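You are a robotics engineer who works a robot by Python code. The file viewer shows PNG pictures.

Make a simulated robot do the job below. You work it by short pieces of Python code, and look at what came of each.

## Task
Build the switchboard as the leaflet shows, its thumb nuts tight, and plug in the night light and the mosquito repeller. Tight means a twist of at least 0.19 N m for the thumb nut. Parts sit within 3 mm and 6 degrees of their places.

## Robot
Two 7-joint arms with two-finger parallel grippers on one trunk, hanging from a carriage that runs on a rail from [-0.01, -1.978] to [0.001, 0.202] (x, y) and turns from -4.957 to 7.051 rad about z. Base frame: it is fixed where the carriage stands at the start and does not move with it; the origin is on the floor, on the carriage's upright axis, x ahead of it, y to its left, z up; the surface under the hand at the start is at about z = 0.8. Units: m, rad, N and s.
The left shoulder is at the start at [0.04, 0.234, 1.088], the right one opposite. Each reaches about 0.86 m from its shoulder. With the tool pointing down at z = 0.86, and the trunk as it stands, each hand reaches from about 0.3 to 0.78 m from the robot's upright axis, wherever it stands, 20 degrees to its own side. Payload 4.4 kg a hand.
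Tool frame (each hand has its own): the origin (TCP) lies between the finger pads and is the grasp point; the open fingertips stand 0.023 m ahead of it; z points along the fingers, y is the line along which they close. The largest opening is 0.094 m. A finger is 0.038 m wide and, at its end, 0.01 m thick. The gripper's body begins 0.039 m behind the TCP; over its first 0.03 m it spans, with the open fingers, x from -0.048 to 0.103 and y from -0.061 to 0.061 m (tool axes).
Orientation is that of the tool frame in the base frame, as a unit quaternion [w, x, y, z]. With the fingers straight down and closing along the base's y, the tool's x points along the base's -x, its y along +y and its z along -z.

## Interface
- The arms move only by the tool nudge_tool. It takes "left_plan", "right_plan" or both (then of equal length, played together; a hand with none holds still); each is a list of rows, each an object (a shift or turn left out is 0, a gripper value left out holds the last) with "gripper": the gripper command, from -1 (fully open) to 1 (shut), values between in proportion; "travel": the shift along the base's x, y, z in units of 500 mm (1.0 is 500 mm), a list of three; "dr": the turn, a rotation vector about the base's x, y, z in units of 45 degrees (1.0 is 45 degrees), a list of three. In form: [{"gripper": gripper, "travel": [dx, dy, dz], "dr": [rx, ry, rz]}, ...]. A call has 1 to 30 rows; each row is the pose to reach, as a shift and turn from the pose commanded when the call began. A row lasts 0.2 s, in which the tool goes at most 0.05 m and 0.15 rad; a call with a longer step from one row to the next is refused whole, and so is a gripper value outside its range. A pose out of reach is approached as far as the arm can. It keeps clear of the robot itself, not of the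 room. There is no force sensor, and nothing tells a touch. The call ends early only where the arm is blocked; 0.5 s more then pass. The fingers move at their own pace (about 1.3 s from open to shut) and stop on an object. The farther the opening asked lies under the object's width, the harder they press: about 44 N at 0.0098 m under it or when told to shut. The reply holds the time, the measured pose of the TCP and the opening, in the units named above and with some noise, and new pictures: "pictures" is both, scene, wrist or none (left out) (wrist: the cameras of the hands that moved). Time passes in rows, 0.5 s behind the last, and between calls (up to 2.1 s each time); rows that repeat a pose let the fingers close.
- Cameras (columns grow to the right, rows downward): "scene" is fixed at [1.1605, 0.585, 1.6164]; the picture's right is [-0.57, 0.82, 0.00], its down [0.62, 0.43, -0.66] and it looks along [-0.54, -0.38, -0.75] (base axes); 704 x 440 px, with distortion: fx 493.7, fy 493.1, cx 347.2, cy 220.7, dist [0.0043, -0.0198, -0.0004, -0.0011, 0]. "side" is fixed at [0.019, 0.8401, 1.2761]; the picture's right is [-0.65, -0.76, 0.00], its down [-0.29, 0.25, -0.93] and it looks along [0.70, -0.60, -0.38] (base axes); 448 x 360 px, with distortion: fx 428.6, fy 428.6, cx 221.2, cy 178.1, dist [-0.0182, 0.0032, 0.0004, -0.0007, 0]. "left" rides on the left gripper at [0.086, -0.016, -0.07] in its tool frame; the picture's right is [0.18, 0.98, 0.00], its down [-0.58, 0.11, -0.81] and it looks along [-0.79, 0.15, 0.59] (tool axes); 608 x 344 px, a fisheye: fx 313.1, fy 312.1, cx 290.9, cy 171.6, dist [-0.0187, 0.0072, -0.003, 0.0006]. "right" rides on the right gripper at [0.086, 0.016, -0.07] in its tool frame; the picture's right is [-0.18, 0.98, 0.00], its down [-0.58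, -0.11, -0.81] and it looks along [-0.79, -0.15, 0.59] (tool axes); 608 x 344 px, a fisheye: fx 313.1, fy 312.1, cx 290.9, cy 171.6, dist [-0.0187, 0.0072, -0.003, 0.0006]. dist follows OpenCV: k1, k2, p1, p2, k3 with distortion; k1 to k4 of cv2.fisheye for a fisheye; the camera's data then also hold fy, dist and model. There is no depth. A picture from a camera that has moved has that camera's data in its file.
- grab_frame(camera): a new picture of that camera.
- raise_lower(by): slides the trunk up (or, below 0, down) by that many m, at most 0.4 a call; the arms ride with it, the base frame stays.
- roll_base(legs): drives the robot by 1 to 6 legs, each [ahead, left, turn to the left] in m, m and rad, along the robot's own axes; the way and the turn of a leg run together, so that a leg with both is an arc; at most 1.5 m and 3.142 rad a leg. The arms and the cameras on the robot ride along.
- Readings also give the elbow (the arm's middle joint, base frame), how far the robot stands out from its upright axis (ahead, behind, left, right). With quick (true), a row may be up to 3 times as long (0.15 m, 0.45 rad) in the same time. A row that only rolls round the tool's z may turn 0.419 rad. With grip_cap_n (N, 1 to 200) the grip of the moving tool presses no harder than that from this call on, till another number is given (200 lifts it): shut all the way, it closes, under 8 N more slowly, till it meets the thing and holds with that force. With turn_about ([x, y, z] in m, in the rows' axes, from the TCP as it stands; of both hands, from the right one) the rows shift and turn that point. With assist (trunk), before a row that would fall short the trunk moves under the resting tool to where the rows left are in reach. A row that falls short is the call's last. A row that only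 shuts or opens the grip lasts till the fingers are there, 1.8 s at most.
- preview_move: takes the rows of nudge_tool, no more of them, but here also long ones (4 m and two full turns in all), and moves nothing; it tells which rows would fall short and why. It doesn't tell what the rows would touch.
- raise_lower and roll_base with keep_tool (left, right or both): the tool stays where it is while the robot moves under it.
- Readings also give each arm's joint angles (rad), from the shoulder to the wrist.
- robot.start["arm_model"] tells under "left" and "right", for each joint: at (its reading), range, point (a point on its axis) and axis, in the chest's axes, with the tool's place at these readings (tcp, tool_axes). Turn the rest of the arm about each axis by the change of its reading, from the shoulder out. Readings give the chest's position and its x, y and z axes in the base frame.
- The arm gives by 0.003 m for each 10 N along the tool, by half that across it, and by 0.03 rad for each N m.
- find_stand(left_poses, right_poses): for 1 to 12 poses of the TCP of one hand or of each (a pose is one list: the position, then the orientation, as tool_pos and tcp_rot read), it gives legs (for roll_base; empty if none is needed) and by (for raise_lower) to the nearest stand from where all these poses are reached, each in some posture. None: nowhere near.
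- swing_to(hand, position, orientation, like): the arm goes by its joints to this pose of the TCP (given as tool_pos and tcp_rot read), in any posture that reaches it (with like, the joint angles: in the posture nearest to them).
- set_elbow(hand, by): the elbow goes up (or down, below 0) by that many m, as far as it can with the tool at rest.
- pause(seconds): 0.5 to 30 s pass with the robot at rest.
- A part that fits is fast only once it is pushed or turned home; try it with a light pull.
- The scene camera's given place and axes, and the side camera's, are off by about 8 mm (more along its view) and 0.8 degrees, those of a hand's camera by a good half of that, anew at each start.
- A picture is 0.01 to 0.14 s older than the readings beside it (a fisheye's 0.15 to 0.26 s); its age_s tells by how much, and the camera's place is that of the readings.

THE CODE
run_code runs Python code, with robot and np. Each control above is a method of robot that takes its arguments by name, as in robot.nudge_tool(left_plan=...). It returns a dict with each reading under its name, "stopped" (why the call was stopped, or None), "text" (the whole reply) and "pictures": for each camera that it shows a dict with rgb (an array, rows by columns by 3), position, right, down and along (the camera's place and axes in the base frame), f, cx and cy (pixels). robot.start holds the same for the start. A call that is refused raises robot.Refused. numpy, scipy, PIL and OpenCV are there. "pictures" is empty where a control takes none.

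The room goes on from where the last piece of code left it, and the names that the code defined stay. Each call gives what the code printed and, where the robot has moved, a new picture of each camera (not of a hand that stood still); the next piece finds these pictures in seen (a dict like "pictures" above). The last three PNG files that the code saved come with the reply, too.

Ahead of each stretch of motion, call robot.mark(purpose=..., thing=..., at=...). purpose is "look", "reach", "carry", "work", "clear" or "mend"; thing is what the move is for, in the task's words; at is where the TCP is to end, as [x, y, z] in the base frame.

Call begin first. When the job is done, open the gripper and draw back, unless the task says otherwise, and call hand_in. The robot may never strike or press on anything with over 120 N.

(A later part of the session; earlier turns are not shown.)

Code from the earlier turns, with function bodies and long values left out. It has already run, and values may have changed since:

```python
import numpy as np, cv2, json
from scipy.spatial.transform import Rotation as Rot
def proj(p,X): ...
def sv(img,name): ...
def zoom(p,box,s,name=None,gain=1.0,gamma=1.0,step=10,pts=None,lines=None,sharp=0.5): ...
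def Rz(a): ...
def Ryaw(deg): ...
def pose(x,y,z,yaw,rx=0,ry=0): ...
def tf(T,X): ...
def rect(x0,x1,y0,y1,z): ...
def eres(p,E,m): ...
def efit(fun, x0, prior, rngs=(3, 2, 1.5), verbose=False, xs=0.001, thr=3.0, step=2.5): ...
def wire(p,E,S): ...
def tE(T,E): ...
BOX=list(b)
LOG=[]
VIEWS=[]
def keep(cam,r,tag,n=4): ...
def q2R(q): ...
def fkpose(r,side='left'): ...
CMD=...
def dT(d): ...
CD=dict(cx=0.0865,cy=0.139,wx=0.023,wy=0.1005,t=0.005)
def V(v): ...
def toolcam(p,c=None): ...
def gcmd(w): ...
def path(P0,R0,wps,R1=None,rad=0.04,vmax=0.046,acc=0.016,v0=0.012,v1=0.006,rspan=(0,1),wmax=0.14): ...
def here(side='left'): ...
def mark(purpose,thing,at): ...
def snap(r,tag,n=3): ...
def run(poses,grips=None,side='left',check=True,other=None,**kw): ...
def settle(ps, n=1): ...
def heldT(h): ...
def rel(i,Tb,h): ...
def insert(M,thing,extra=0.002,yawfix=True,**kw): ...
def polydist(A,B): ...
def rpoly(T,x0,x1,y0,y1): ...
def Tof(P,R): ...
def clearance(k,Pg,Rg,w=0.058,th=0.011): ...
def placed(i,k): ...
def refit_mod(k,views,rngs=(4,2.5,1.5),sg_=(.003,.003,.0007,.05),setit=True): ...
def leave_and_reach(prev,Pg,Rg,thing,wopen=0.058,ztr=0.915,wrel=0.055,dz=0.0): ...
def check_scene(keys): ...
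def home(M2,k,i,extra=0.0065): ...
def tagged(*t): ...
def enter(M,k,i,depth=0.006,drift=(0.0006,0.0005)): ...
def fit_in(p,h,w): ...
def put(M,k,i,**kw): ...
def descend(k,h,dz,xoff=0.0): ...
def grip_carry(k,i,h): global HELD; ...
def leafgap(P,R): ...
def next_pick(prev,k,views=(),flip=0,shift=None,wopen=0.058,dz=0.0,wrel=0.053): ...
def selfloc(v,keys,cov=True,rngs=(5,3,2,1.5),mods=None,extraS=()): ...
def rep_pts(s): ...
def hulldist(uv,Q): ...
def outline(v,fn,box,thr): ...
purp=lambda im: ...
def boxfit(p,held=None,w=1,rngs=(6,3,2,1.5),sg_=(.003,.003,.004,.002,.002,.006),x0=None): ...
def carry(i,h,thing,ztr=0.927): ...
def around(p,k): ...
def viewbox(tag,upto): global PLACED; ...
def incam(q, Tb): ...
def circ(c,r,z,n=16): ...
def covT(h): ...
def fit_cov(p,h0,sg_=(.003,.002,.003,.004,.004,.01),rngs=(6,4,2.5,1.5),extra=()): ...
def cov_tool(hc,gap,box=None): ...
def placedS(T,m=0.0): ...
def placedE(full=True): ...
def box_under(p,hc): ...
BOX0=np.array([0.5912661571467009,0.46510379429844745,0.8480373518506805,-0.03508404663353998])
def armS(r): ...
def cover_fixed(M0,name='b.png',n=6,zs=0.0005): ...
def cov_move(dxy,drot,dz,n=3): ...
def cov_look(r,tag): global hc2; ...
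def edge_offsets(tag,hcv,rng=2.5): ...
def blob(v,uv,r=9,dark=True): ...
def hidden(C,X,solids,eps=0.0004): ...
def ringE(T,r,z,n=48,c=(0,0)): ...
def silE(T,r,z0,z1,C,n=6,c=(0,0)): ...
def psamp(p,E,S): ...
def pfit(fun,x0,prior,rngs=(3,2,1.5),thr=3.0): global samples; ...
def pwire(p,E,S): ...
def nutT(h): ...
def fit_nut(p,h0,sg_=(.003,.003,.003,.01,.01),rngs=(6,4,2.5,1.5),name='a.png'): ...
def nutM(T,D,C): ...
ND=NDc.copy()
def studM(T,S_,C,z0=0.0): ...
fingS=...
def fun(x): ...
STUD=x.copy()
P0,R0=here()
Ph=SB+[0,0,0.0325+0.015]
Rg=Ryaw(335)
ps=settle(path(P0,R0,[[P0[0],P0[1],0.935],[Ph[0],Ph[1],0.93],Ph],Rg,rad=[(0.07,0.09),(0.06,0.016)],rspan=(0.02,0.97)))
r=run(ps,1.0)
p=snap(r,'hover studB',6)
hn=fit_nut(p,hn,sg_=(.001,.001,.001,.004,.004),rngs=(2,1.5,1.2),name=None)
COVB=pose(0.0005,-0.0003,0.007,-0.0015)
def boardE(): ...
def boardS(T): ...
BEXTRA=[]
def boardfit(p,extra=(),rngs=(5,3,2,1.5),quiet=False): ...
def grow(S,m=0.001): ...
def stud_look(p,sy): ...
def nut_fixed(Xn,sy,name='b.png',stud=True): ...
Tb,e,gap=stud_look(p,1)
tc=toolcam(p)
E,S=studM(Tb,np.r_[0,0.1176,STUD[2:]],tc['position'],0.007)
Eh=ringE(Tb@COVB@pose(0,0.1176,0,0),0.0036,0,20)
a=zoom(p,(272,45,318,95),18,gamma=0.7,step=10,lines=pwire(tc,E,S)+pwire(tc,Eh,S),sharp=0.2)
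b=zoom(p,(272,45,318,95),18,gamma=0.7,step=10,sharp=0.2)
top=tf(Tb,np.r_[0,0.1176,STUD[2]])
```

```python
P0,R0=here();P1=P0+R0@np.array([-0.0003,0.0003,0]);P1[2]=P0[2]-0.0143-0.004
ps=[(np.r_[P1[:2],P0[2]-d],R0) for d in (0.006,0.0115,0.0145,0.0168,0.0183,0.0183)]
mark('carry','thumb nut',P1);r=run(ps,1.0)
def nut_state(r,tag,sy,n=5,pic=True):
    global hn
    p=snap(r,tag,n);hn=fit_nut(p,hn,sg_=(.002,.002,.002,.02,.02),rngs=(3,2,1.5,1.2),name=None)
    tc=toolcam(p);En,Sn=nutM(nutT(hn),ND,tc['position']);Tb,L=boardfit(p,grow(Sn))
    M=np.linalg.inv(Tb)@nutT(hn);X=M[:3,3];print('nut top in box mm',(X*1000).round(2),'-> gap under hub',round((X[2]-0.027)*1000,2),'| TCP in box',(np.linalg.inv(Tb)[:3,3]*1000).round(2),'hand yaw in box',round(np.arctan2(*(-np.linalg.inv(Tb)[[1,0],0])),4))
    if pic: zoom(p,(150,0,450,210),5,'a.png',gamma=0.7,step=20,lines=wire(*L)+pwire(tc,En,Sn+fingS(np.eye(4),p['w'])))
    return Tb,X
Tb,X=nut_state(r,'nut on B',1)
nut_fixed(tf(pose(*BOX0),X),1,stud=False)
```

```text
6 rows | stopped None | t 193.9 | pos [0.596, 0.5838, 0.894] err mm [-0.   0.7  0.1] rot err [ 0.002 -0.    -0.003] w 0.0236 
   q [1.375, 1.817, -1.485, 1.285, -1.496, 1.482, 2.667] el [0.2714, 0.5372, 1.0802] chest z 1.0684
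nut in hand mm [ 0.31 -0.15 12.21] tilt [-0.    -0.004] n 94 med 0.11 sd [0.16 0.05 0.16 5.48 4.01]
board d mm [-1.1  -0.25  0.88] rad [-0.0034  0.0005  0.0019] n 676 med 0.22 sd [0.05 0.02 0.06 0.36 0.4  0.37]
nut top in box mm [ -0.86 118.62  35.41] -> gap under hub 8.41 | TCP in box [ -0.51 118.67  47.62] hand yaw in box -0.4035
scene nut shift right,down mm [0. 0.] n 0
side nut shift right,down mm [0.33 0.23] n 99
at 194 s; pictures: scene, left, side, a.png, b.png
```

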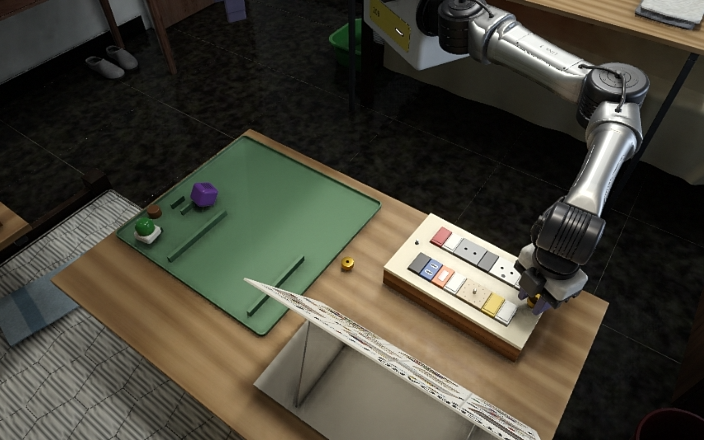

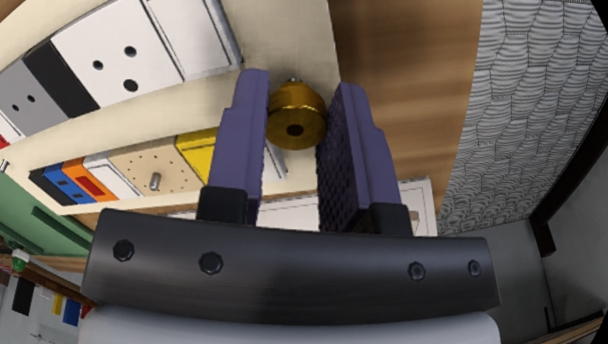

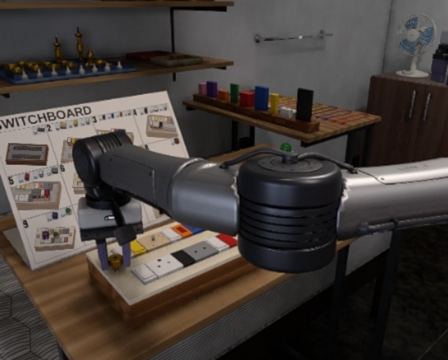

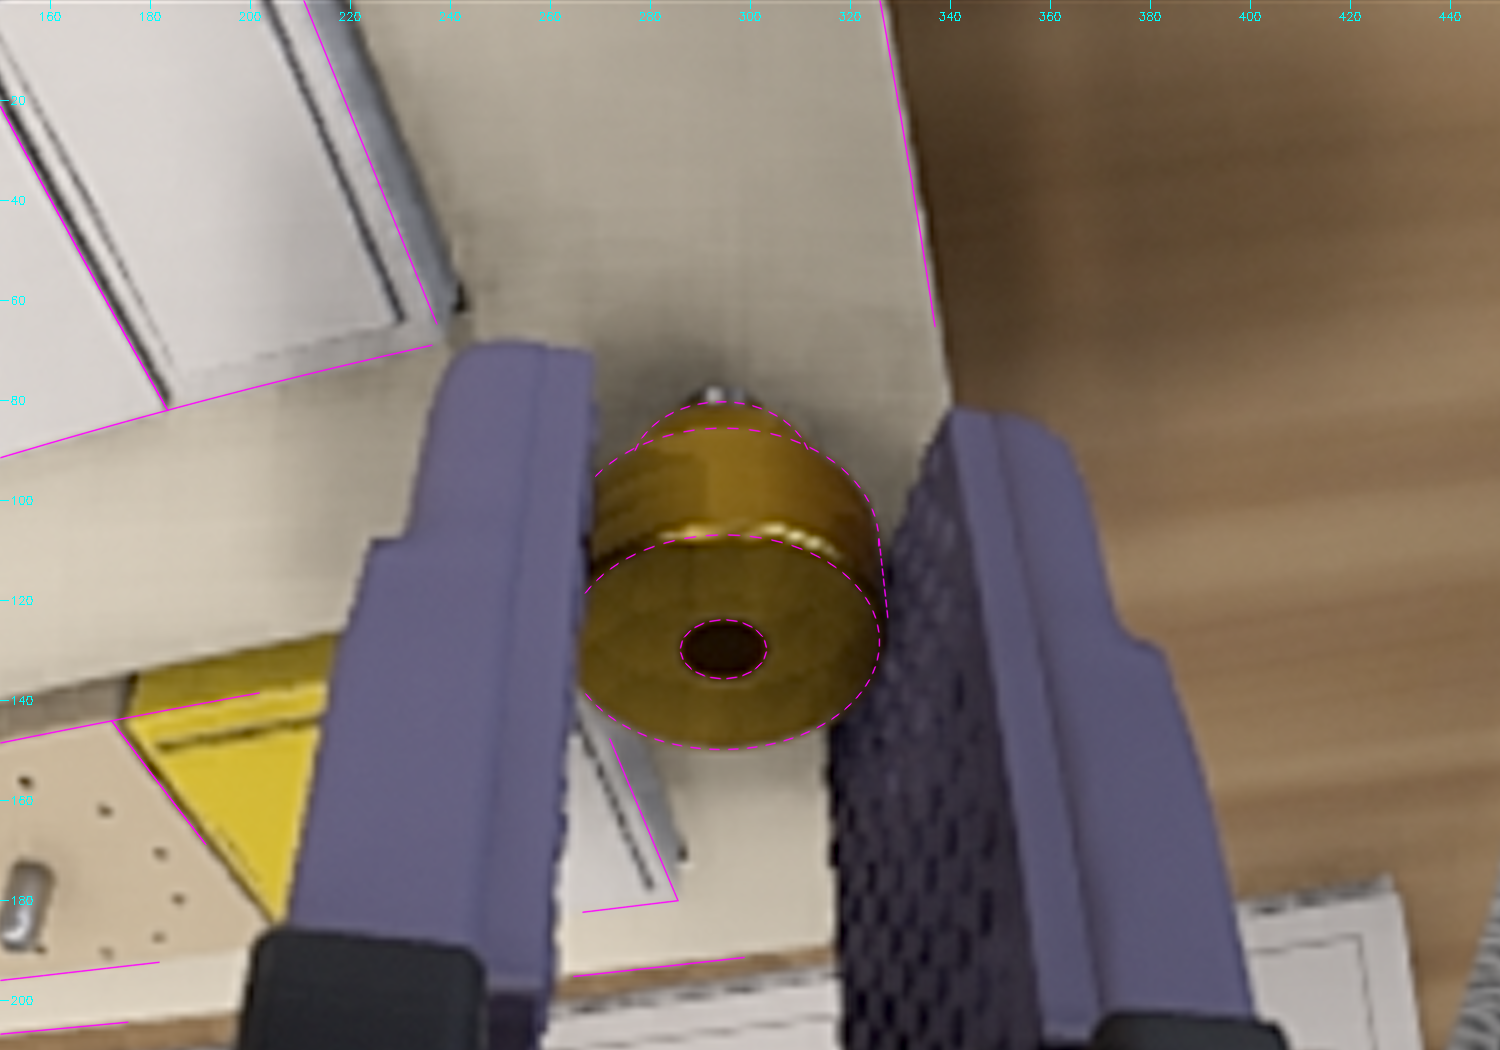

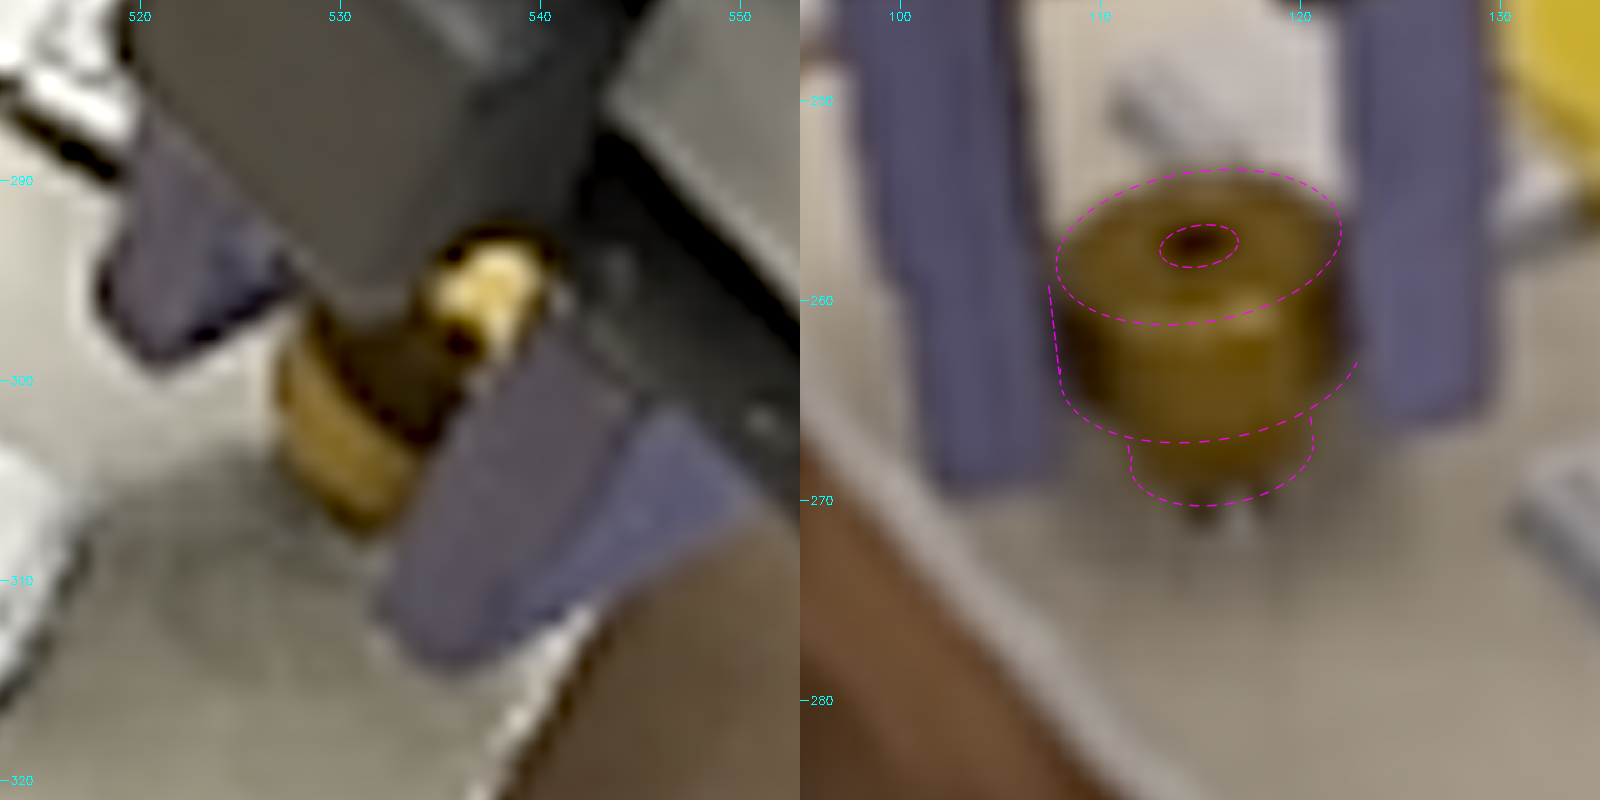

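```python
for r in LOG[-8:]:
    Pf,Rf=fkpose(r);print(r['clock'],Pf.round(4),r['left_tool_pos'],r['left_joint angles'],r['chest position'])
print(CMD['left'][0]);print([ (v['tag'],v['age_s']) for v in VIEWS[-4:]])
def rollrows(a,dz,g,n=None,step=0.41):
    n=n or int(np.ceil(abs(a)/step));return [{'gripper':float(g),'travel':[0,0,float(dz*(i+1)/n/0.5)],'dr':[0,0,float(a*(i+1)/n/(np.pi/4))]} for i in range(n)]
for dz in (0,-0.001,-0.003):
    try: print(dz,robot.preview_move(left_plan=rollrows(-5.4,dz,1.0))['text'])
    except Exception as ex: print(dz,ex)
print(LOG[-1]["left joints allow a turn about the tool's z of"])
```

```text
179.2 [0.5941 0.4858 0.888 ] [0.5932, 0.4857, 0.8886] [1.625, 1.822, -1.651, 1.587, -1.58, 1.538, -1.346] [0.0009, 0.0008, 1.0653]
180.1 [0.5935 0.4865 0.8856] [0.5926, 0.4853, 0.8851] [1.62, 1.822, -1.655, 1.587, -1.58, 1.534, -1.344] [0.0011, 0.001, 1.0654]
181.0 [0.5942 0.486  0.8856] [0.5928, 0.4853, 0.8851] [1.62, 1.82, -1.655, 1.587, -1.583, 1.534, -1.335] [0.0011, 0.001, 1.0653]
181.7 [0.5942 0.486  0.8857] [0.5928, 0.4853, 0.8851] [1.618, 1.82, -1.653, 1.587, -1.583, 1.534, -1.335] [0.0011, 0.0009, 1.0653]
185.5 [0.6134 0.1757 0.8378] [0.6127, 0.1764, 0.8386] [1.429, 1.318, -1.604, 1.855, -1.653, 1.419, 1.114] [-0.0002, -0.0012, 1.0706]
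187.7 [0.6149 0.1753 0.8355] [0.615, 0.1759, 0.8368] [1.424, 1.314, -1.604, 1.848, -1.655, 1.414, 1.11] [-0.0002, -0.0012, 1.0706]
192.6 [0.5956 0.5823 0.9134] [0.5956, 0.5835, 0.9134] [1.391, 1.822, -1.442, 1.286, -1.517, 1.538, 2.669] [-0.0004, -0.0009, 1.0684]
193.9 [0.5967 0.5811 0.8952] [0.596, 0.5838, 0.894] [1.375, 1.817, -1.485, 1.285, -1.496, 1.482, 2.667] [-0.0004, -0.0009, 1.0684]
[0.596  0.5831 0.8939]
[('nut side', 0.116), ('nut on B', 0.235), ('nut scene', 0.109), ('nut side', 0.119)]
0 every row is in reach
-0.001 every row is in reach
-0.003 every row is in reach
[5.585, -0.349]
at 194 s; pictures: scene, side
```

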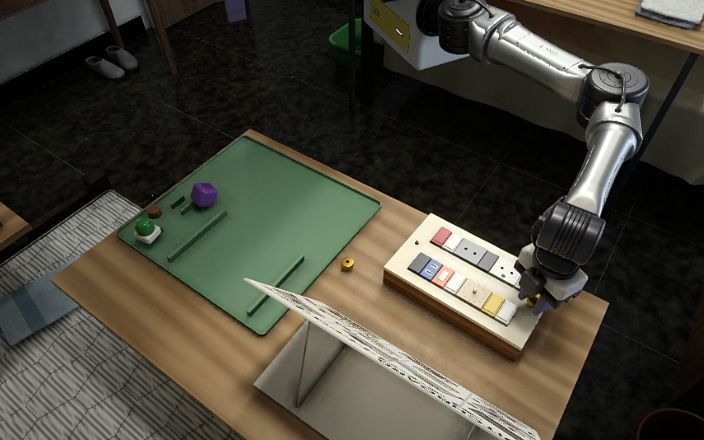

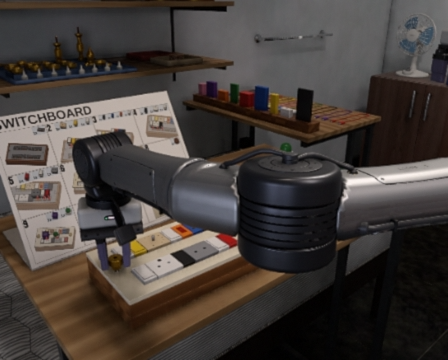

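```python
P0,R0=here();ps=[(P0-[0,0,d],R0) for d in (0.002,0.0035,0.0035)]
mark('carry','thumb nut',ps[-1][0]);r=run(ps,1.0);print(fkpose(r)[0].round(4))
Tb,X=nut_state(r,'nut on B2',1)
nut_fixed(tf(pose(*BOX0),X),1,stud=False)
```

```text
3 rows | stopped None | t 194.6 | pos [0.5968, 0.5842, 0.8933] err mm [0.8 1.1 2.9] rot err [-0.     0.    -0.003] w 0.0236 
   q [1.374, 1.817, -1.491, 1.285, -1.492, 1.477, 2.667] el [0.2709, 0.5404, 1.0849] chest z 1.0685
[0.5964 0.5812 0.8933]
nut in hand mm [ 0.41 -0.17 12.16] tilt [ 0.002 -0.006] n 95 med 0.1 sd [0.15 0.05 0.16 5.75 3.79]
board d mm [ 0.47  1.5  -3.4 ] rad [-0.0062  0.0076  0.0084] n 612 med 0.35 sd [0.08 0.03 0.08 0.48 0.45 0.53]
nut top in box mm [ -0.04 116.57  30.1 ] -> gap under hub 3.1 | TCP in box [  0.34 116.67  42.26] hand yaw in box -0.3956
scene nut shift right,down mm [0. 0.] n 0
side nut shift right,down mm [-1.37 -1.53] n 104
at 195 s; pictures: scene, side, a.png, b.png
```

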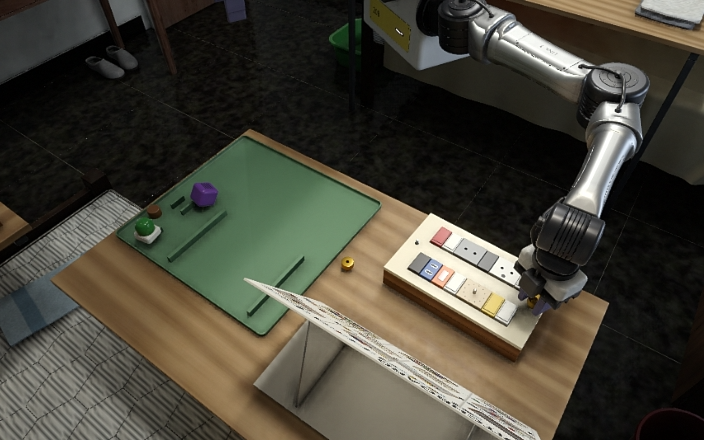

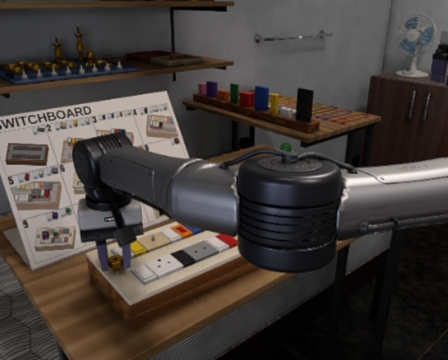

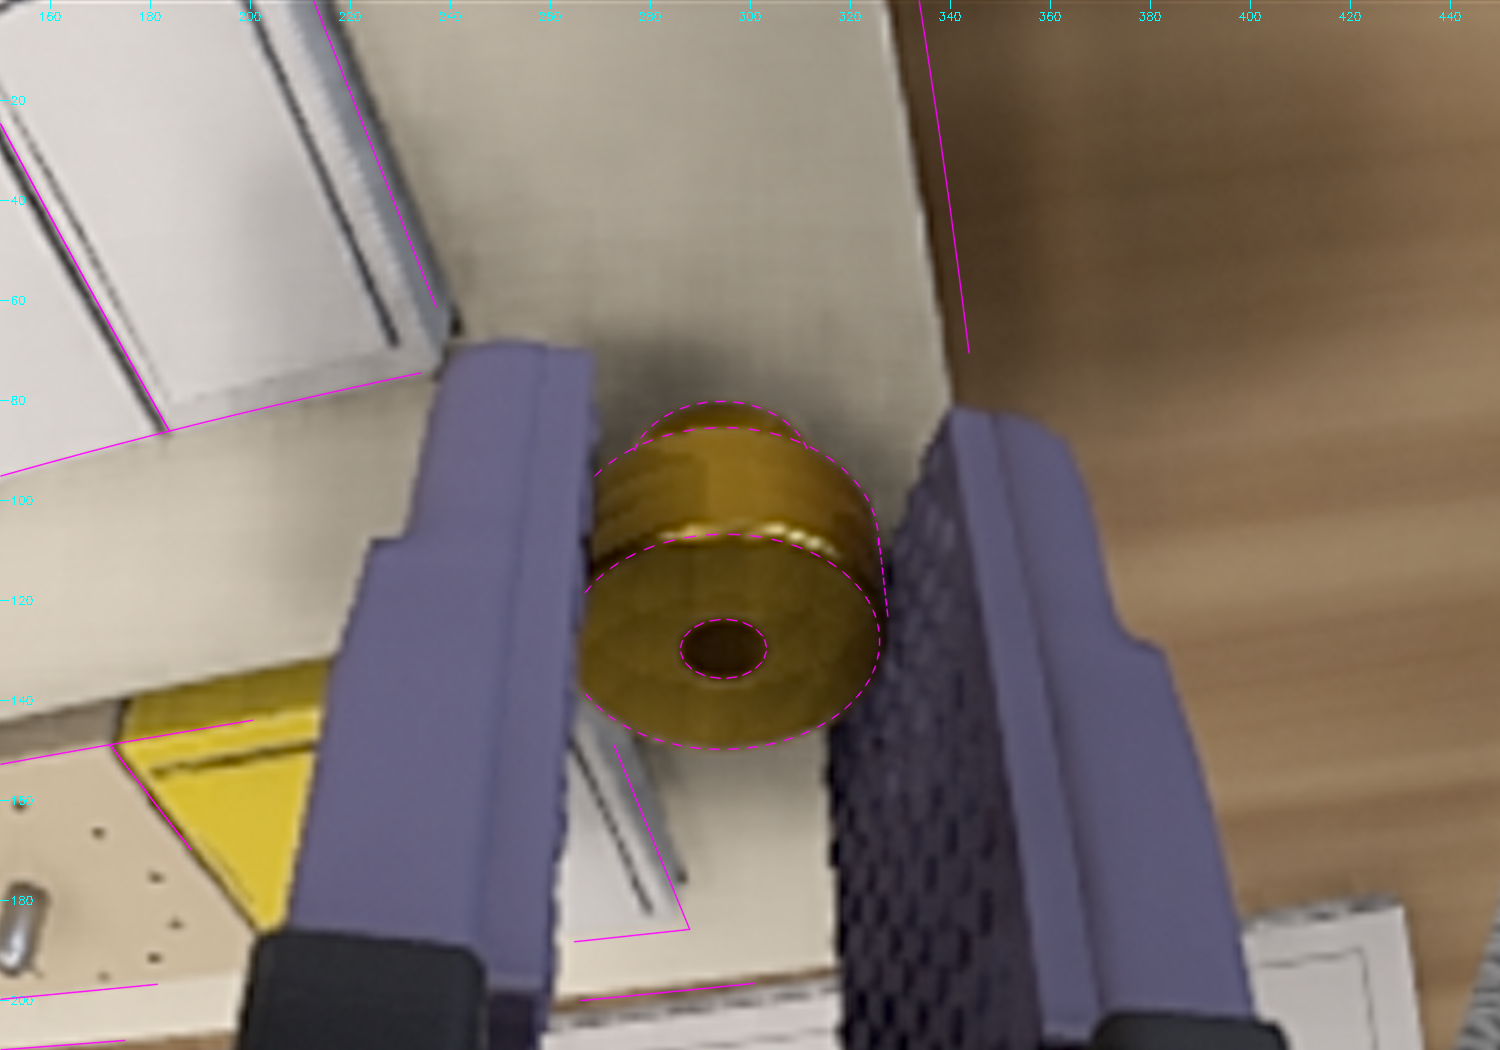

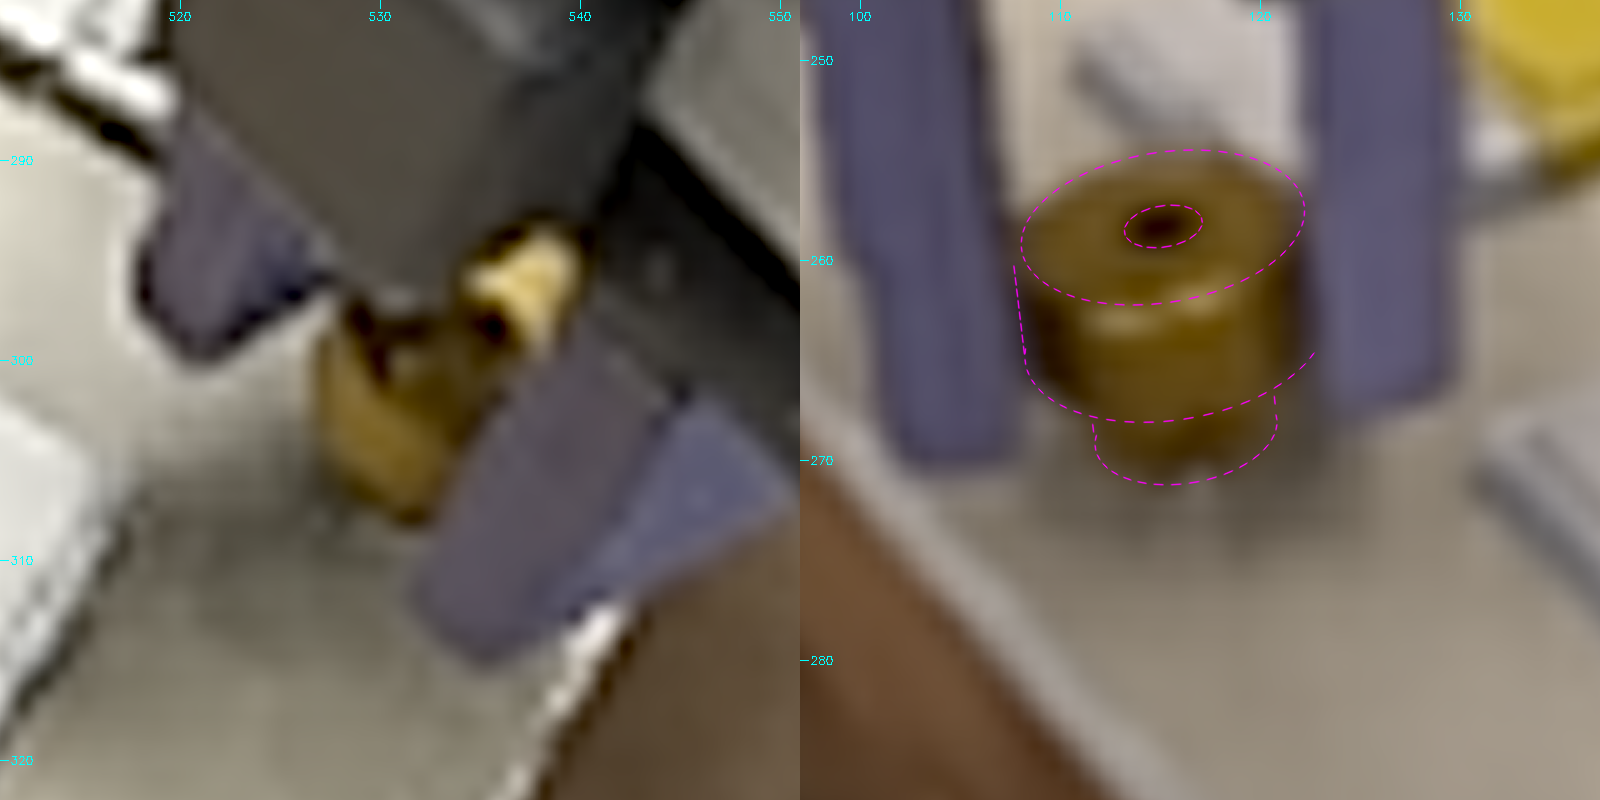

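```python
def boardfit(p,extra=(),rngs=(5,3,2,1.5),quiet=False,Ts=None):
    tc=toolcam(p);Eb=boardE();Tc=Tof(p['cmd'][0],p['cmd'][1]);Pf,Rf=fkpose(p['r'])
    starts=Ts or [p['T'],Tof(np.r_[Tc[:2,3],Pf[2]],Tc[:3,:3]),Tof(np.r_[Tc[:2,3],Pf[2]+0.002],Rf)]
    Tref=np.linalg.inv(starts[1] if len(starts)>1 else starts[0])@pose(*BOX);best=None
    def fun(x):
        T=dT(x)@Tref;return [(tc,tE(T,Eb),boardS(T)+fingS(np.eye(4),p['w'],0.002)+list(extra)+[(T@s[0],)+tuple(s[1:]) for s in BEXTRA])]
    for Tk in starts:
        D=np.linalg.inv(Tk)@pose(*BOX)@np.linalg.inv(Tref);x0=np.r_[D[:3,3],Rot.from_matrix(D[:3,:3]).as_rotvec()]
        x,I=efit(fun,x0,lambda x:x/np.array([.003,.003,.003,.002,.002,.01]),rngs=rngs,step=2.5)
        sc=(np.abs(eres(tc,fun(x)[0][1],I['M'][0]))<0.5).sum()
        if best is None or sc>best[0]: best=(sc,x,I)
    sc,x,I=best
    if not quiet: print('board d mm',(x[:3]*1000).round(2),'rad',x[3:].round(4),'inl',sc,'n',I['n'],'med',round(I['med'],2),'sd',(I['sd']*1000).round(2))
    return dT(x)@Tref,fun(x)[0]
for tag in('hover studB','nut on B','nut on B2'):
    p=tagged(tag)[-1];Tb,L=boardfit(p,grow(nutM(nutT(hn),ND,toolcam(p)['position'])[1]));print(tag,(tf(np.linalg.inv(Tb),hn[:3])*1000).round(2),fkpose(p['r'])[0][2].round(4))
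def roll(a,dz=0.0,g=1.0,dxy=(0,0),pre=(),post=(),step=0.41,**kw):
    P0,R0=here();n=int(np.ceil(abs(a)/step));rows=[{'gripper':float(x)} for x in pre]
    gs=list(g) if np.ndim(g) else [g]*n;gs+=[gs[-1]]*(n-len(gs));d=np.r_[dxy,dz]
    rows+=[{'gripper':float(gs[i]),'travel':[float(v) for v in d*(i+1)/n/0.5],'dr':[0,0,float(a*(i+1)/n/(np.pi/4))]} for i in range(n)]
    rows+=[dict(rows[-1],gripper=float(x)) for x in post]
    t=robot.preview_move(left_plan=rows)['text']
    if not t.startswith('every row is in reach'): raise RuntimeError(t)
    r=robot.nudge_tool(left_plan=rows,pictures='none',**kw);LOG.append(r);CMD['left']=[P0+d,Rz(a)@R0,rows[-1]['gripper']]
    Pf,Rf=fkpose(r);er=Rot.from_matrix(q2R(r['left_tcp_rot'])@CMD['left'][1].T).as_rotvec();ef=Rot.from_matrix(Rf@CMD['left'][1].T).as_rotvec()
    print(len(rows),'rows | stopped',r['stopped'],'| t',r['clock'],'| cmd',(P0+d).round(4),'read',r['left_tool_pos'],'fk',Pf.round(4),'rot err',er.round(3),'fk',ef.round(4),'w',r['left_width'],'\n   q',r['left_joint angles'],'el',r['left_elbow'],'allow',r["left joints allow a turn about the tool's z of"])
    return r
print('fk rot err before',Rot.from_matrix(fkpose(LOG[-1])[1]@here()[1].T).as_rotvec().round(4))
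mark('work','thumb nut',here()[0]);r=roll(-2.8,-0.0007,post=[1.0])
Tb,X=nut_state(r,'turn B1',1)
```

```text
board d mm [-0.32  0.96 -1.  ] rad [-0.      0.0068 -0.0041] inl 533 n 696 med 0.17 sd [0.06 0.03 0.08 0.38 0.4  0.34]
hover studB [ -1.04 116.91  52.15] 0.9134
board d mm [-1.16 -0.39  0.48] rad [-0.0023  0.0009 -0.0023] inl 493 n 676 med 0.22 sd [0.05 0.02 0.06 0.36 0.4  0.36]
nut on B [ -0.96 118.65  35.47] 0.8952
board d mm [ 0.27  1.08 -2.86] rad [-0.0049  0.0077  0.006 ] inl 396 n 608 med 0.33 sd [0.08 0.03 0.08 0.47 0.45 0.54]
nut on B2 [ -0.14 116.65  30.27] 0.8933
fk rot err before [-0.0012 -0.0008 -0.0051]
8 rows | stopped None | t 196.5 | cmd [0.596  0.5831 0.8897] read [0.5967, 0.5843, 0.8929] fk [0.596  0.5822 0.8928] rot err [-0.002  0.     0.003] fk [-0.001   0.0027  0.0059] w 0.0236 
   q [1.244, 1.82, -1.414, 1.281, -1.447, 1.443, -0.129] el [0.2747, 0.5401, 1.0927] allow [2.793, -3.142]
nut in hand mm [ 0.37 -0.16 12.17] tilt [ 0.008 -0.012] n 98 med 0.16 sd [0.14 0.05 0.15 4.31 3.39]
board d mm [1.85 0.19 0.5 ] rad [-0.0033  0.0002  0.0555] inl 593 n 695 med 0.19 sd [0.07 0.03 0.06 0.29 0.5  0.57]
nut top in box mm [ -1.09 118.26  33.08] -> gap under hub 6.08 | TCP in box [ -1.46 118.06  45.24] hand yaw in box 3.1374
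at 196 s; pictures: scene, left, side, a.png
```

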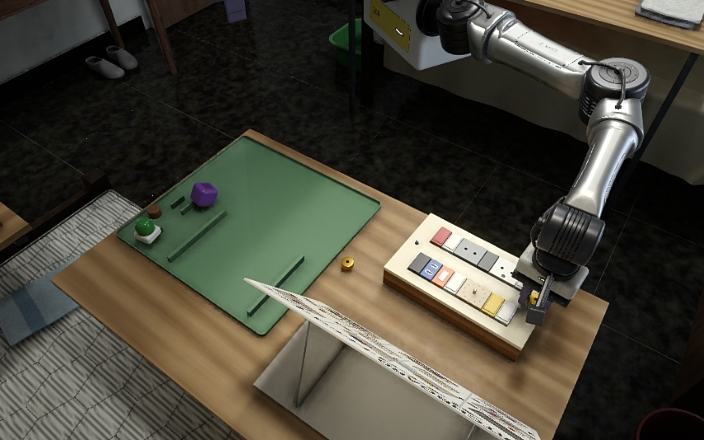

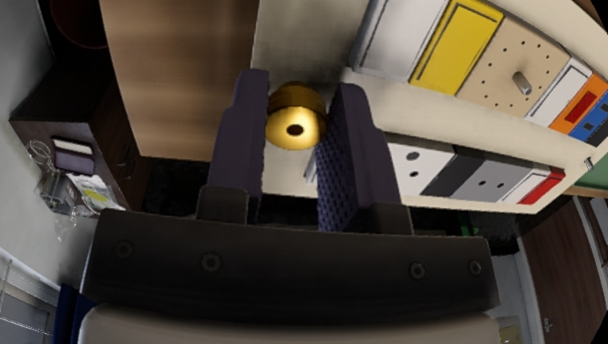

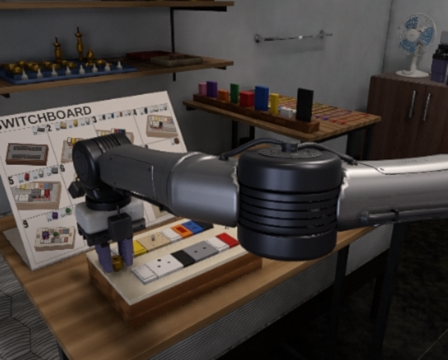

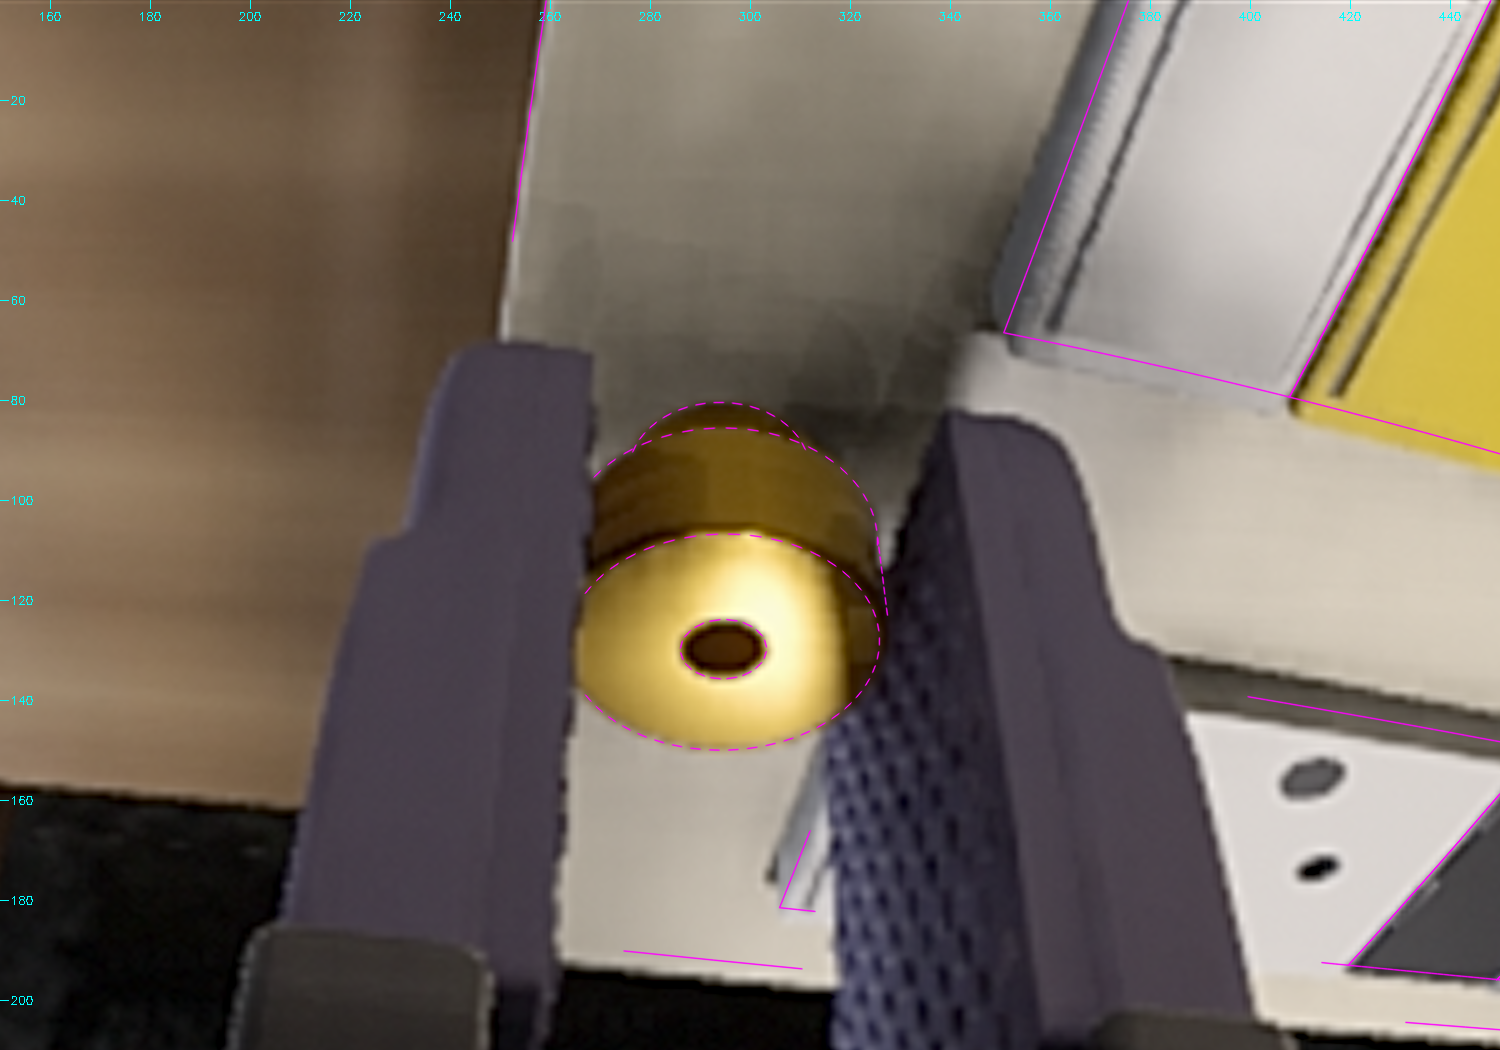

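```python
mark('work','thumb nut',here()[0]);r=roll(-2.7,0.0008,post=[gcmd(0.032)])
Tb,X=nut_state(r,'turn B2 open',1)
nut_fixed(tf(pose(*BOX0),X),1,stud=False)
```

```text
8 rows | stopped None | t 198.7 | cmd [0.596  0.5831 0.8905] read [0.596, 0.5825, 0.8913] fk [0.5956 0.5823 0.8917] rot err [0.002 0.    0.001] fk [ 0.0017 -0.0012  0.0005] w 0.0317 
   q [1.161, 1.826, -1.368, 1.285, -1.419, 1.412, -2.836] el [0.2763, 0.5365, 1.0987] allow [0.175, -5.76]
nut in hand mm [ 0.32 -0.   12.27] tilt [ 0.012 -0.007] n 90 med 0.12 sd [0.14 0.06 0.15 6.08 3.15]
board d mm [-1.1  -0.81 -0.02] rad [-0.0034 -0.0013  0.0009] inl 379 n 450 med 0.17 sd [0.05 0.02 0.06 0.52 0.58 0.44]
nut top in box mm [ -1.22 118.04  31.42] -> gap under hub 4.42 | TCP in box [ -0.93 118.2   43.69] hand yaw in box 0.3828
scene nut shift right,down mm [0. 0.] n 0
side nut shift right,down mm [-0.21 -1.64] n 43
at 199 s; pictures: scene, left, side, a.png, b.png
```

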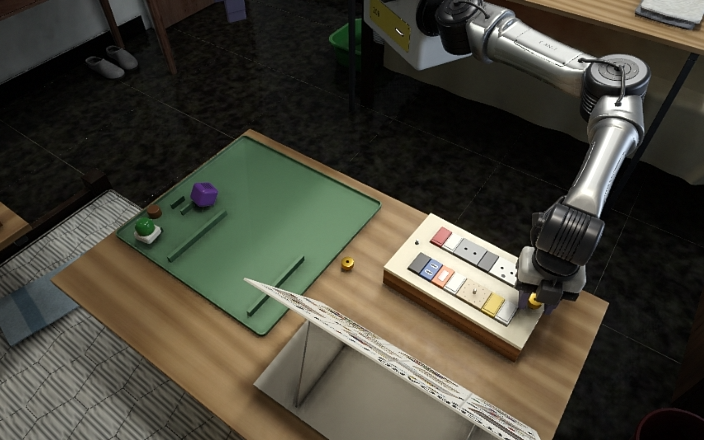

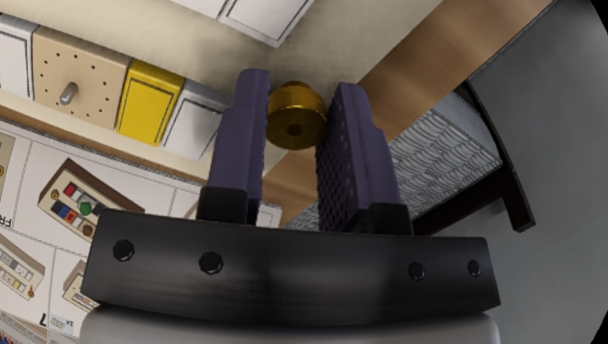

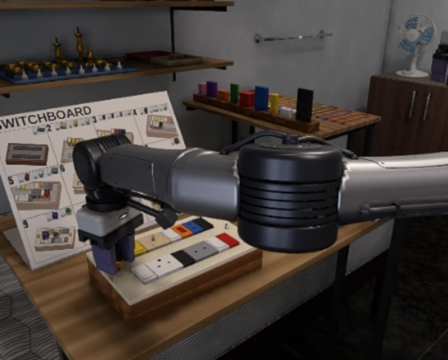

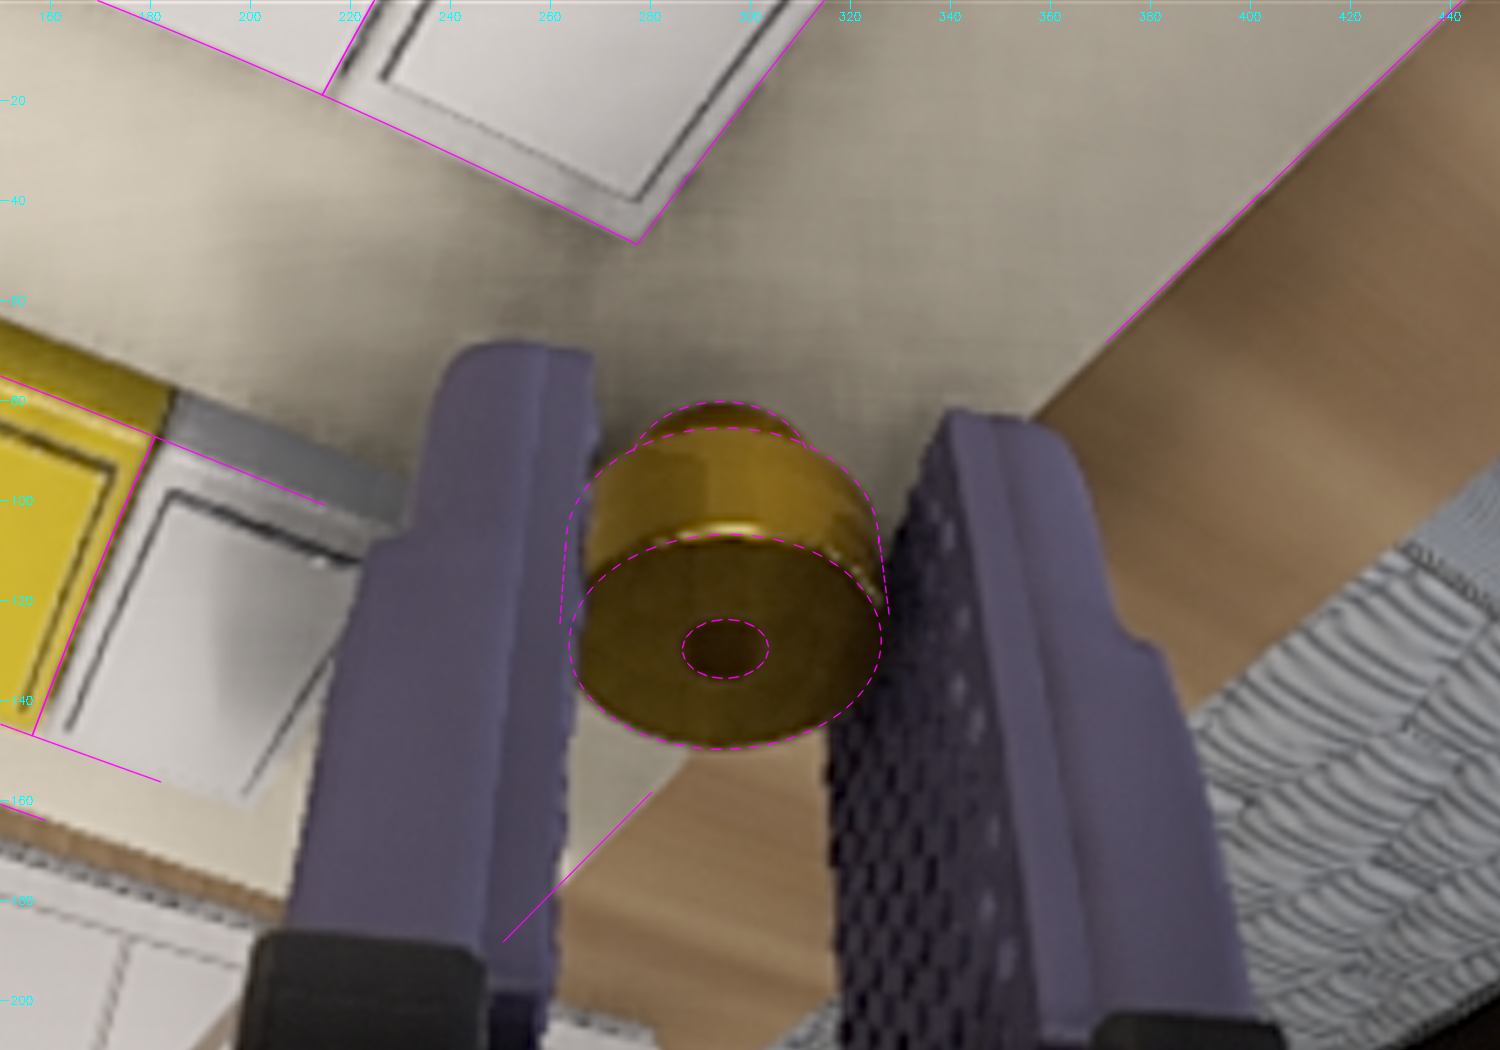

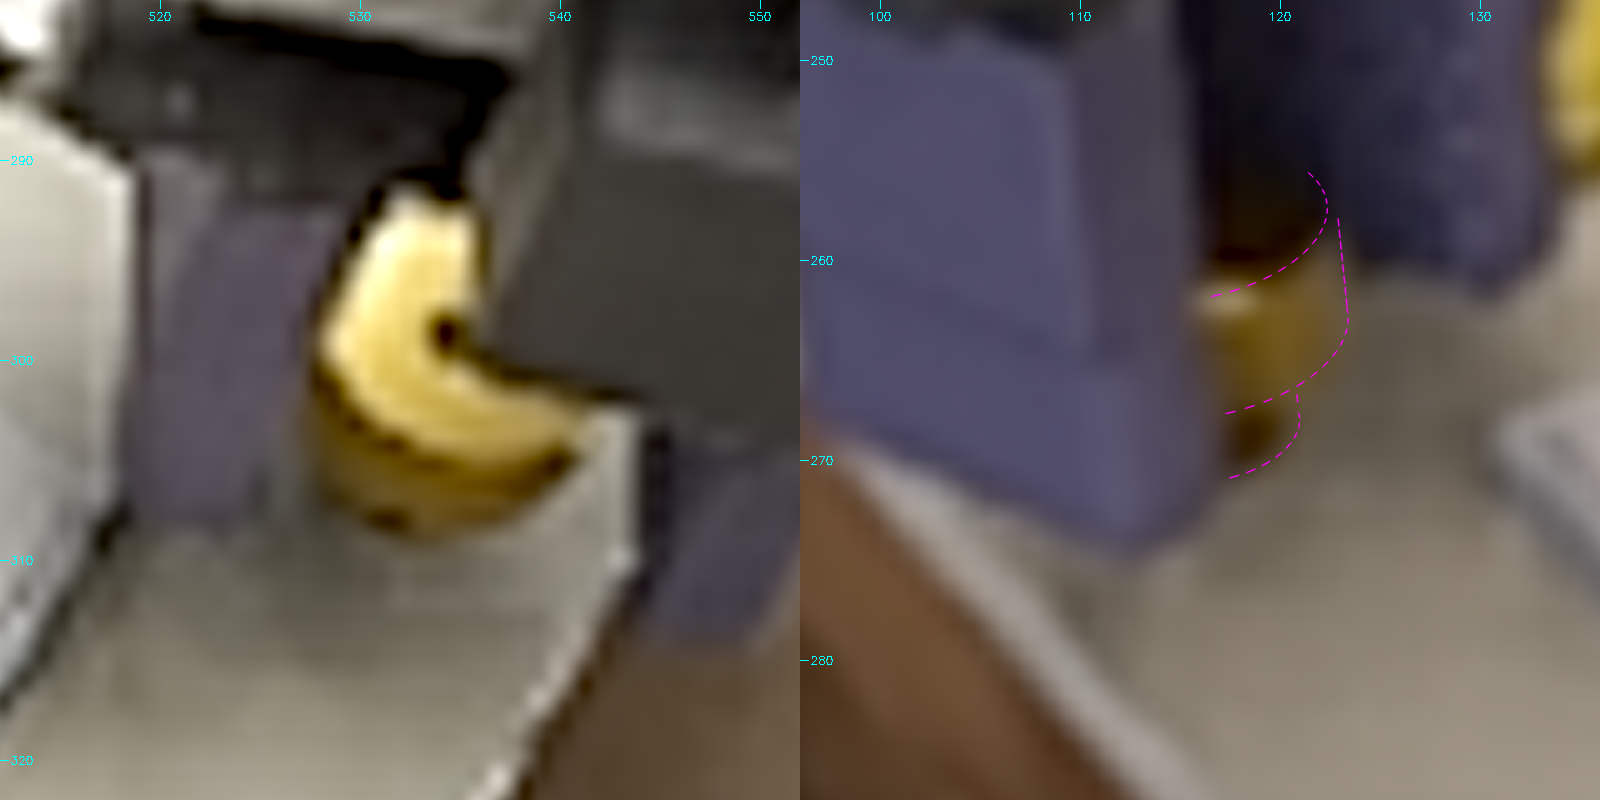

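```python
mark('work','thumb nut',here()[0]);r=roll(5.6,0.0,g=gcmd(0.032),post=[1.0])
Tb,X=nut_state(r,'regrip B1',1)
nut_fixed(tf(pose(*BOX0),X),1,stud=False)
```

```text
15 rows | stopped None | t 203.0 | cmd [0.596  0.5831 0.8905] read [0.5961, 0.5823, 0.8912] fk [0.5971 0.5815 0.8923] rot err [0.004 0.001 0.001] fk [ 0.0038 -0.0023  0.0013] w 0.0242 
   q [0.956, 1.838, -1.253, 1.286, -1.344, 1.347, 2.756] el [0.2772, 0.5324, 1.1193] allow [5.76, -0.175]
nut in hand mm [-0.03 -0.05 11.32] tilt [ 0.002 -0.005] n 94 med 0.1 sd [0.15 0.05 0.15 5.37 3.27]
board d mm [ 2.17  1.02 -4.09] rad [-0.005   0.0014 -0.0063] inl 429 n 615 med 0.28 sd [0.06 0.02 0.06 0.41 0.41 0.46]
nut top in box mm [  2.17 116.09  28.85] -> gap under hub 1.85 | TCP in box [  2.15 116.21  40.17] hand yaw in box -0.3076
scene nut shift right,down mm [ 3.01 -1.51] n 3
side nut shift right,down mm [-1.02 -0.72] n 102
at 203 s; pictures: scene, left, side, a.png, b.png
```

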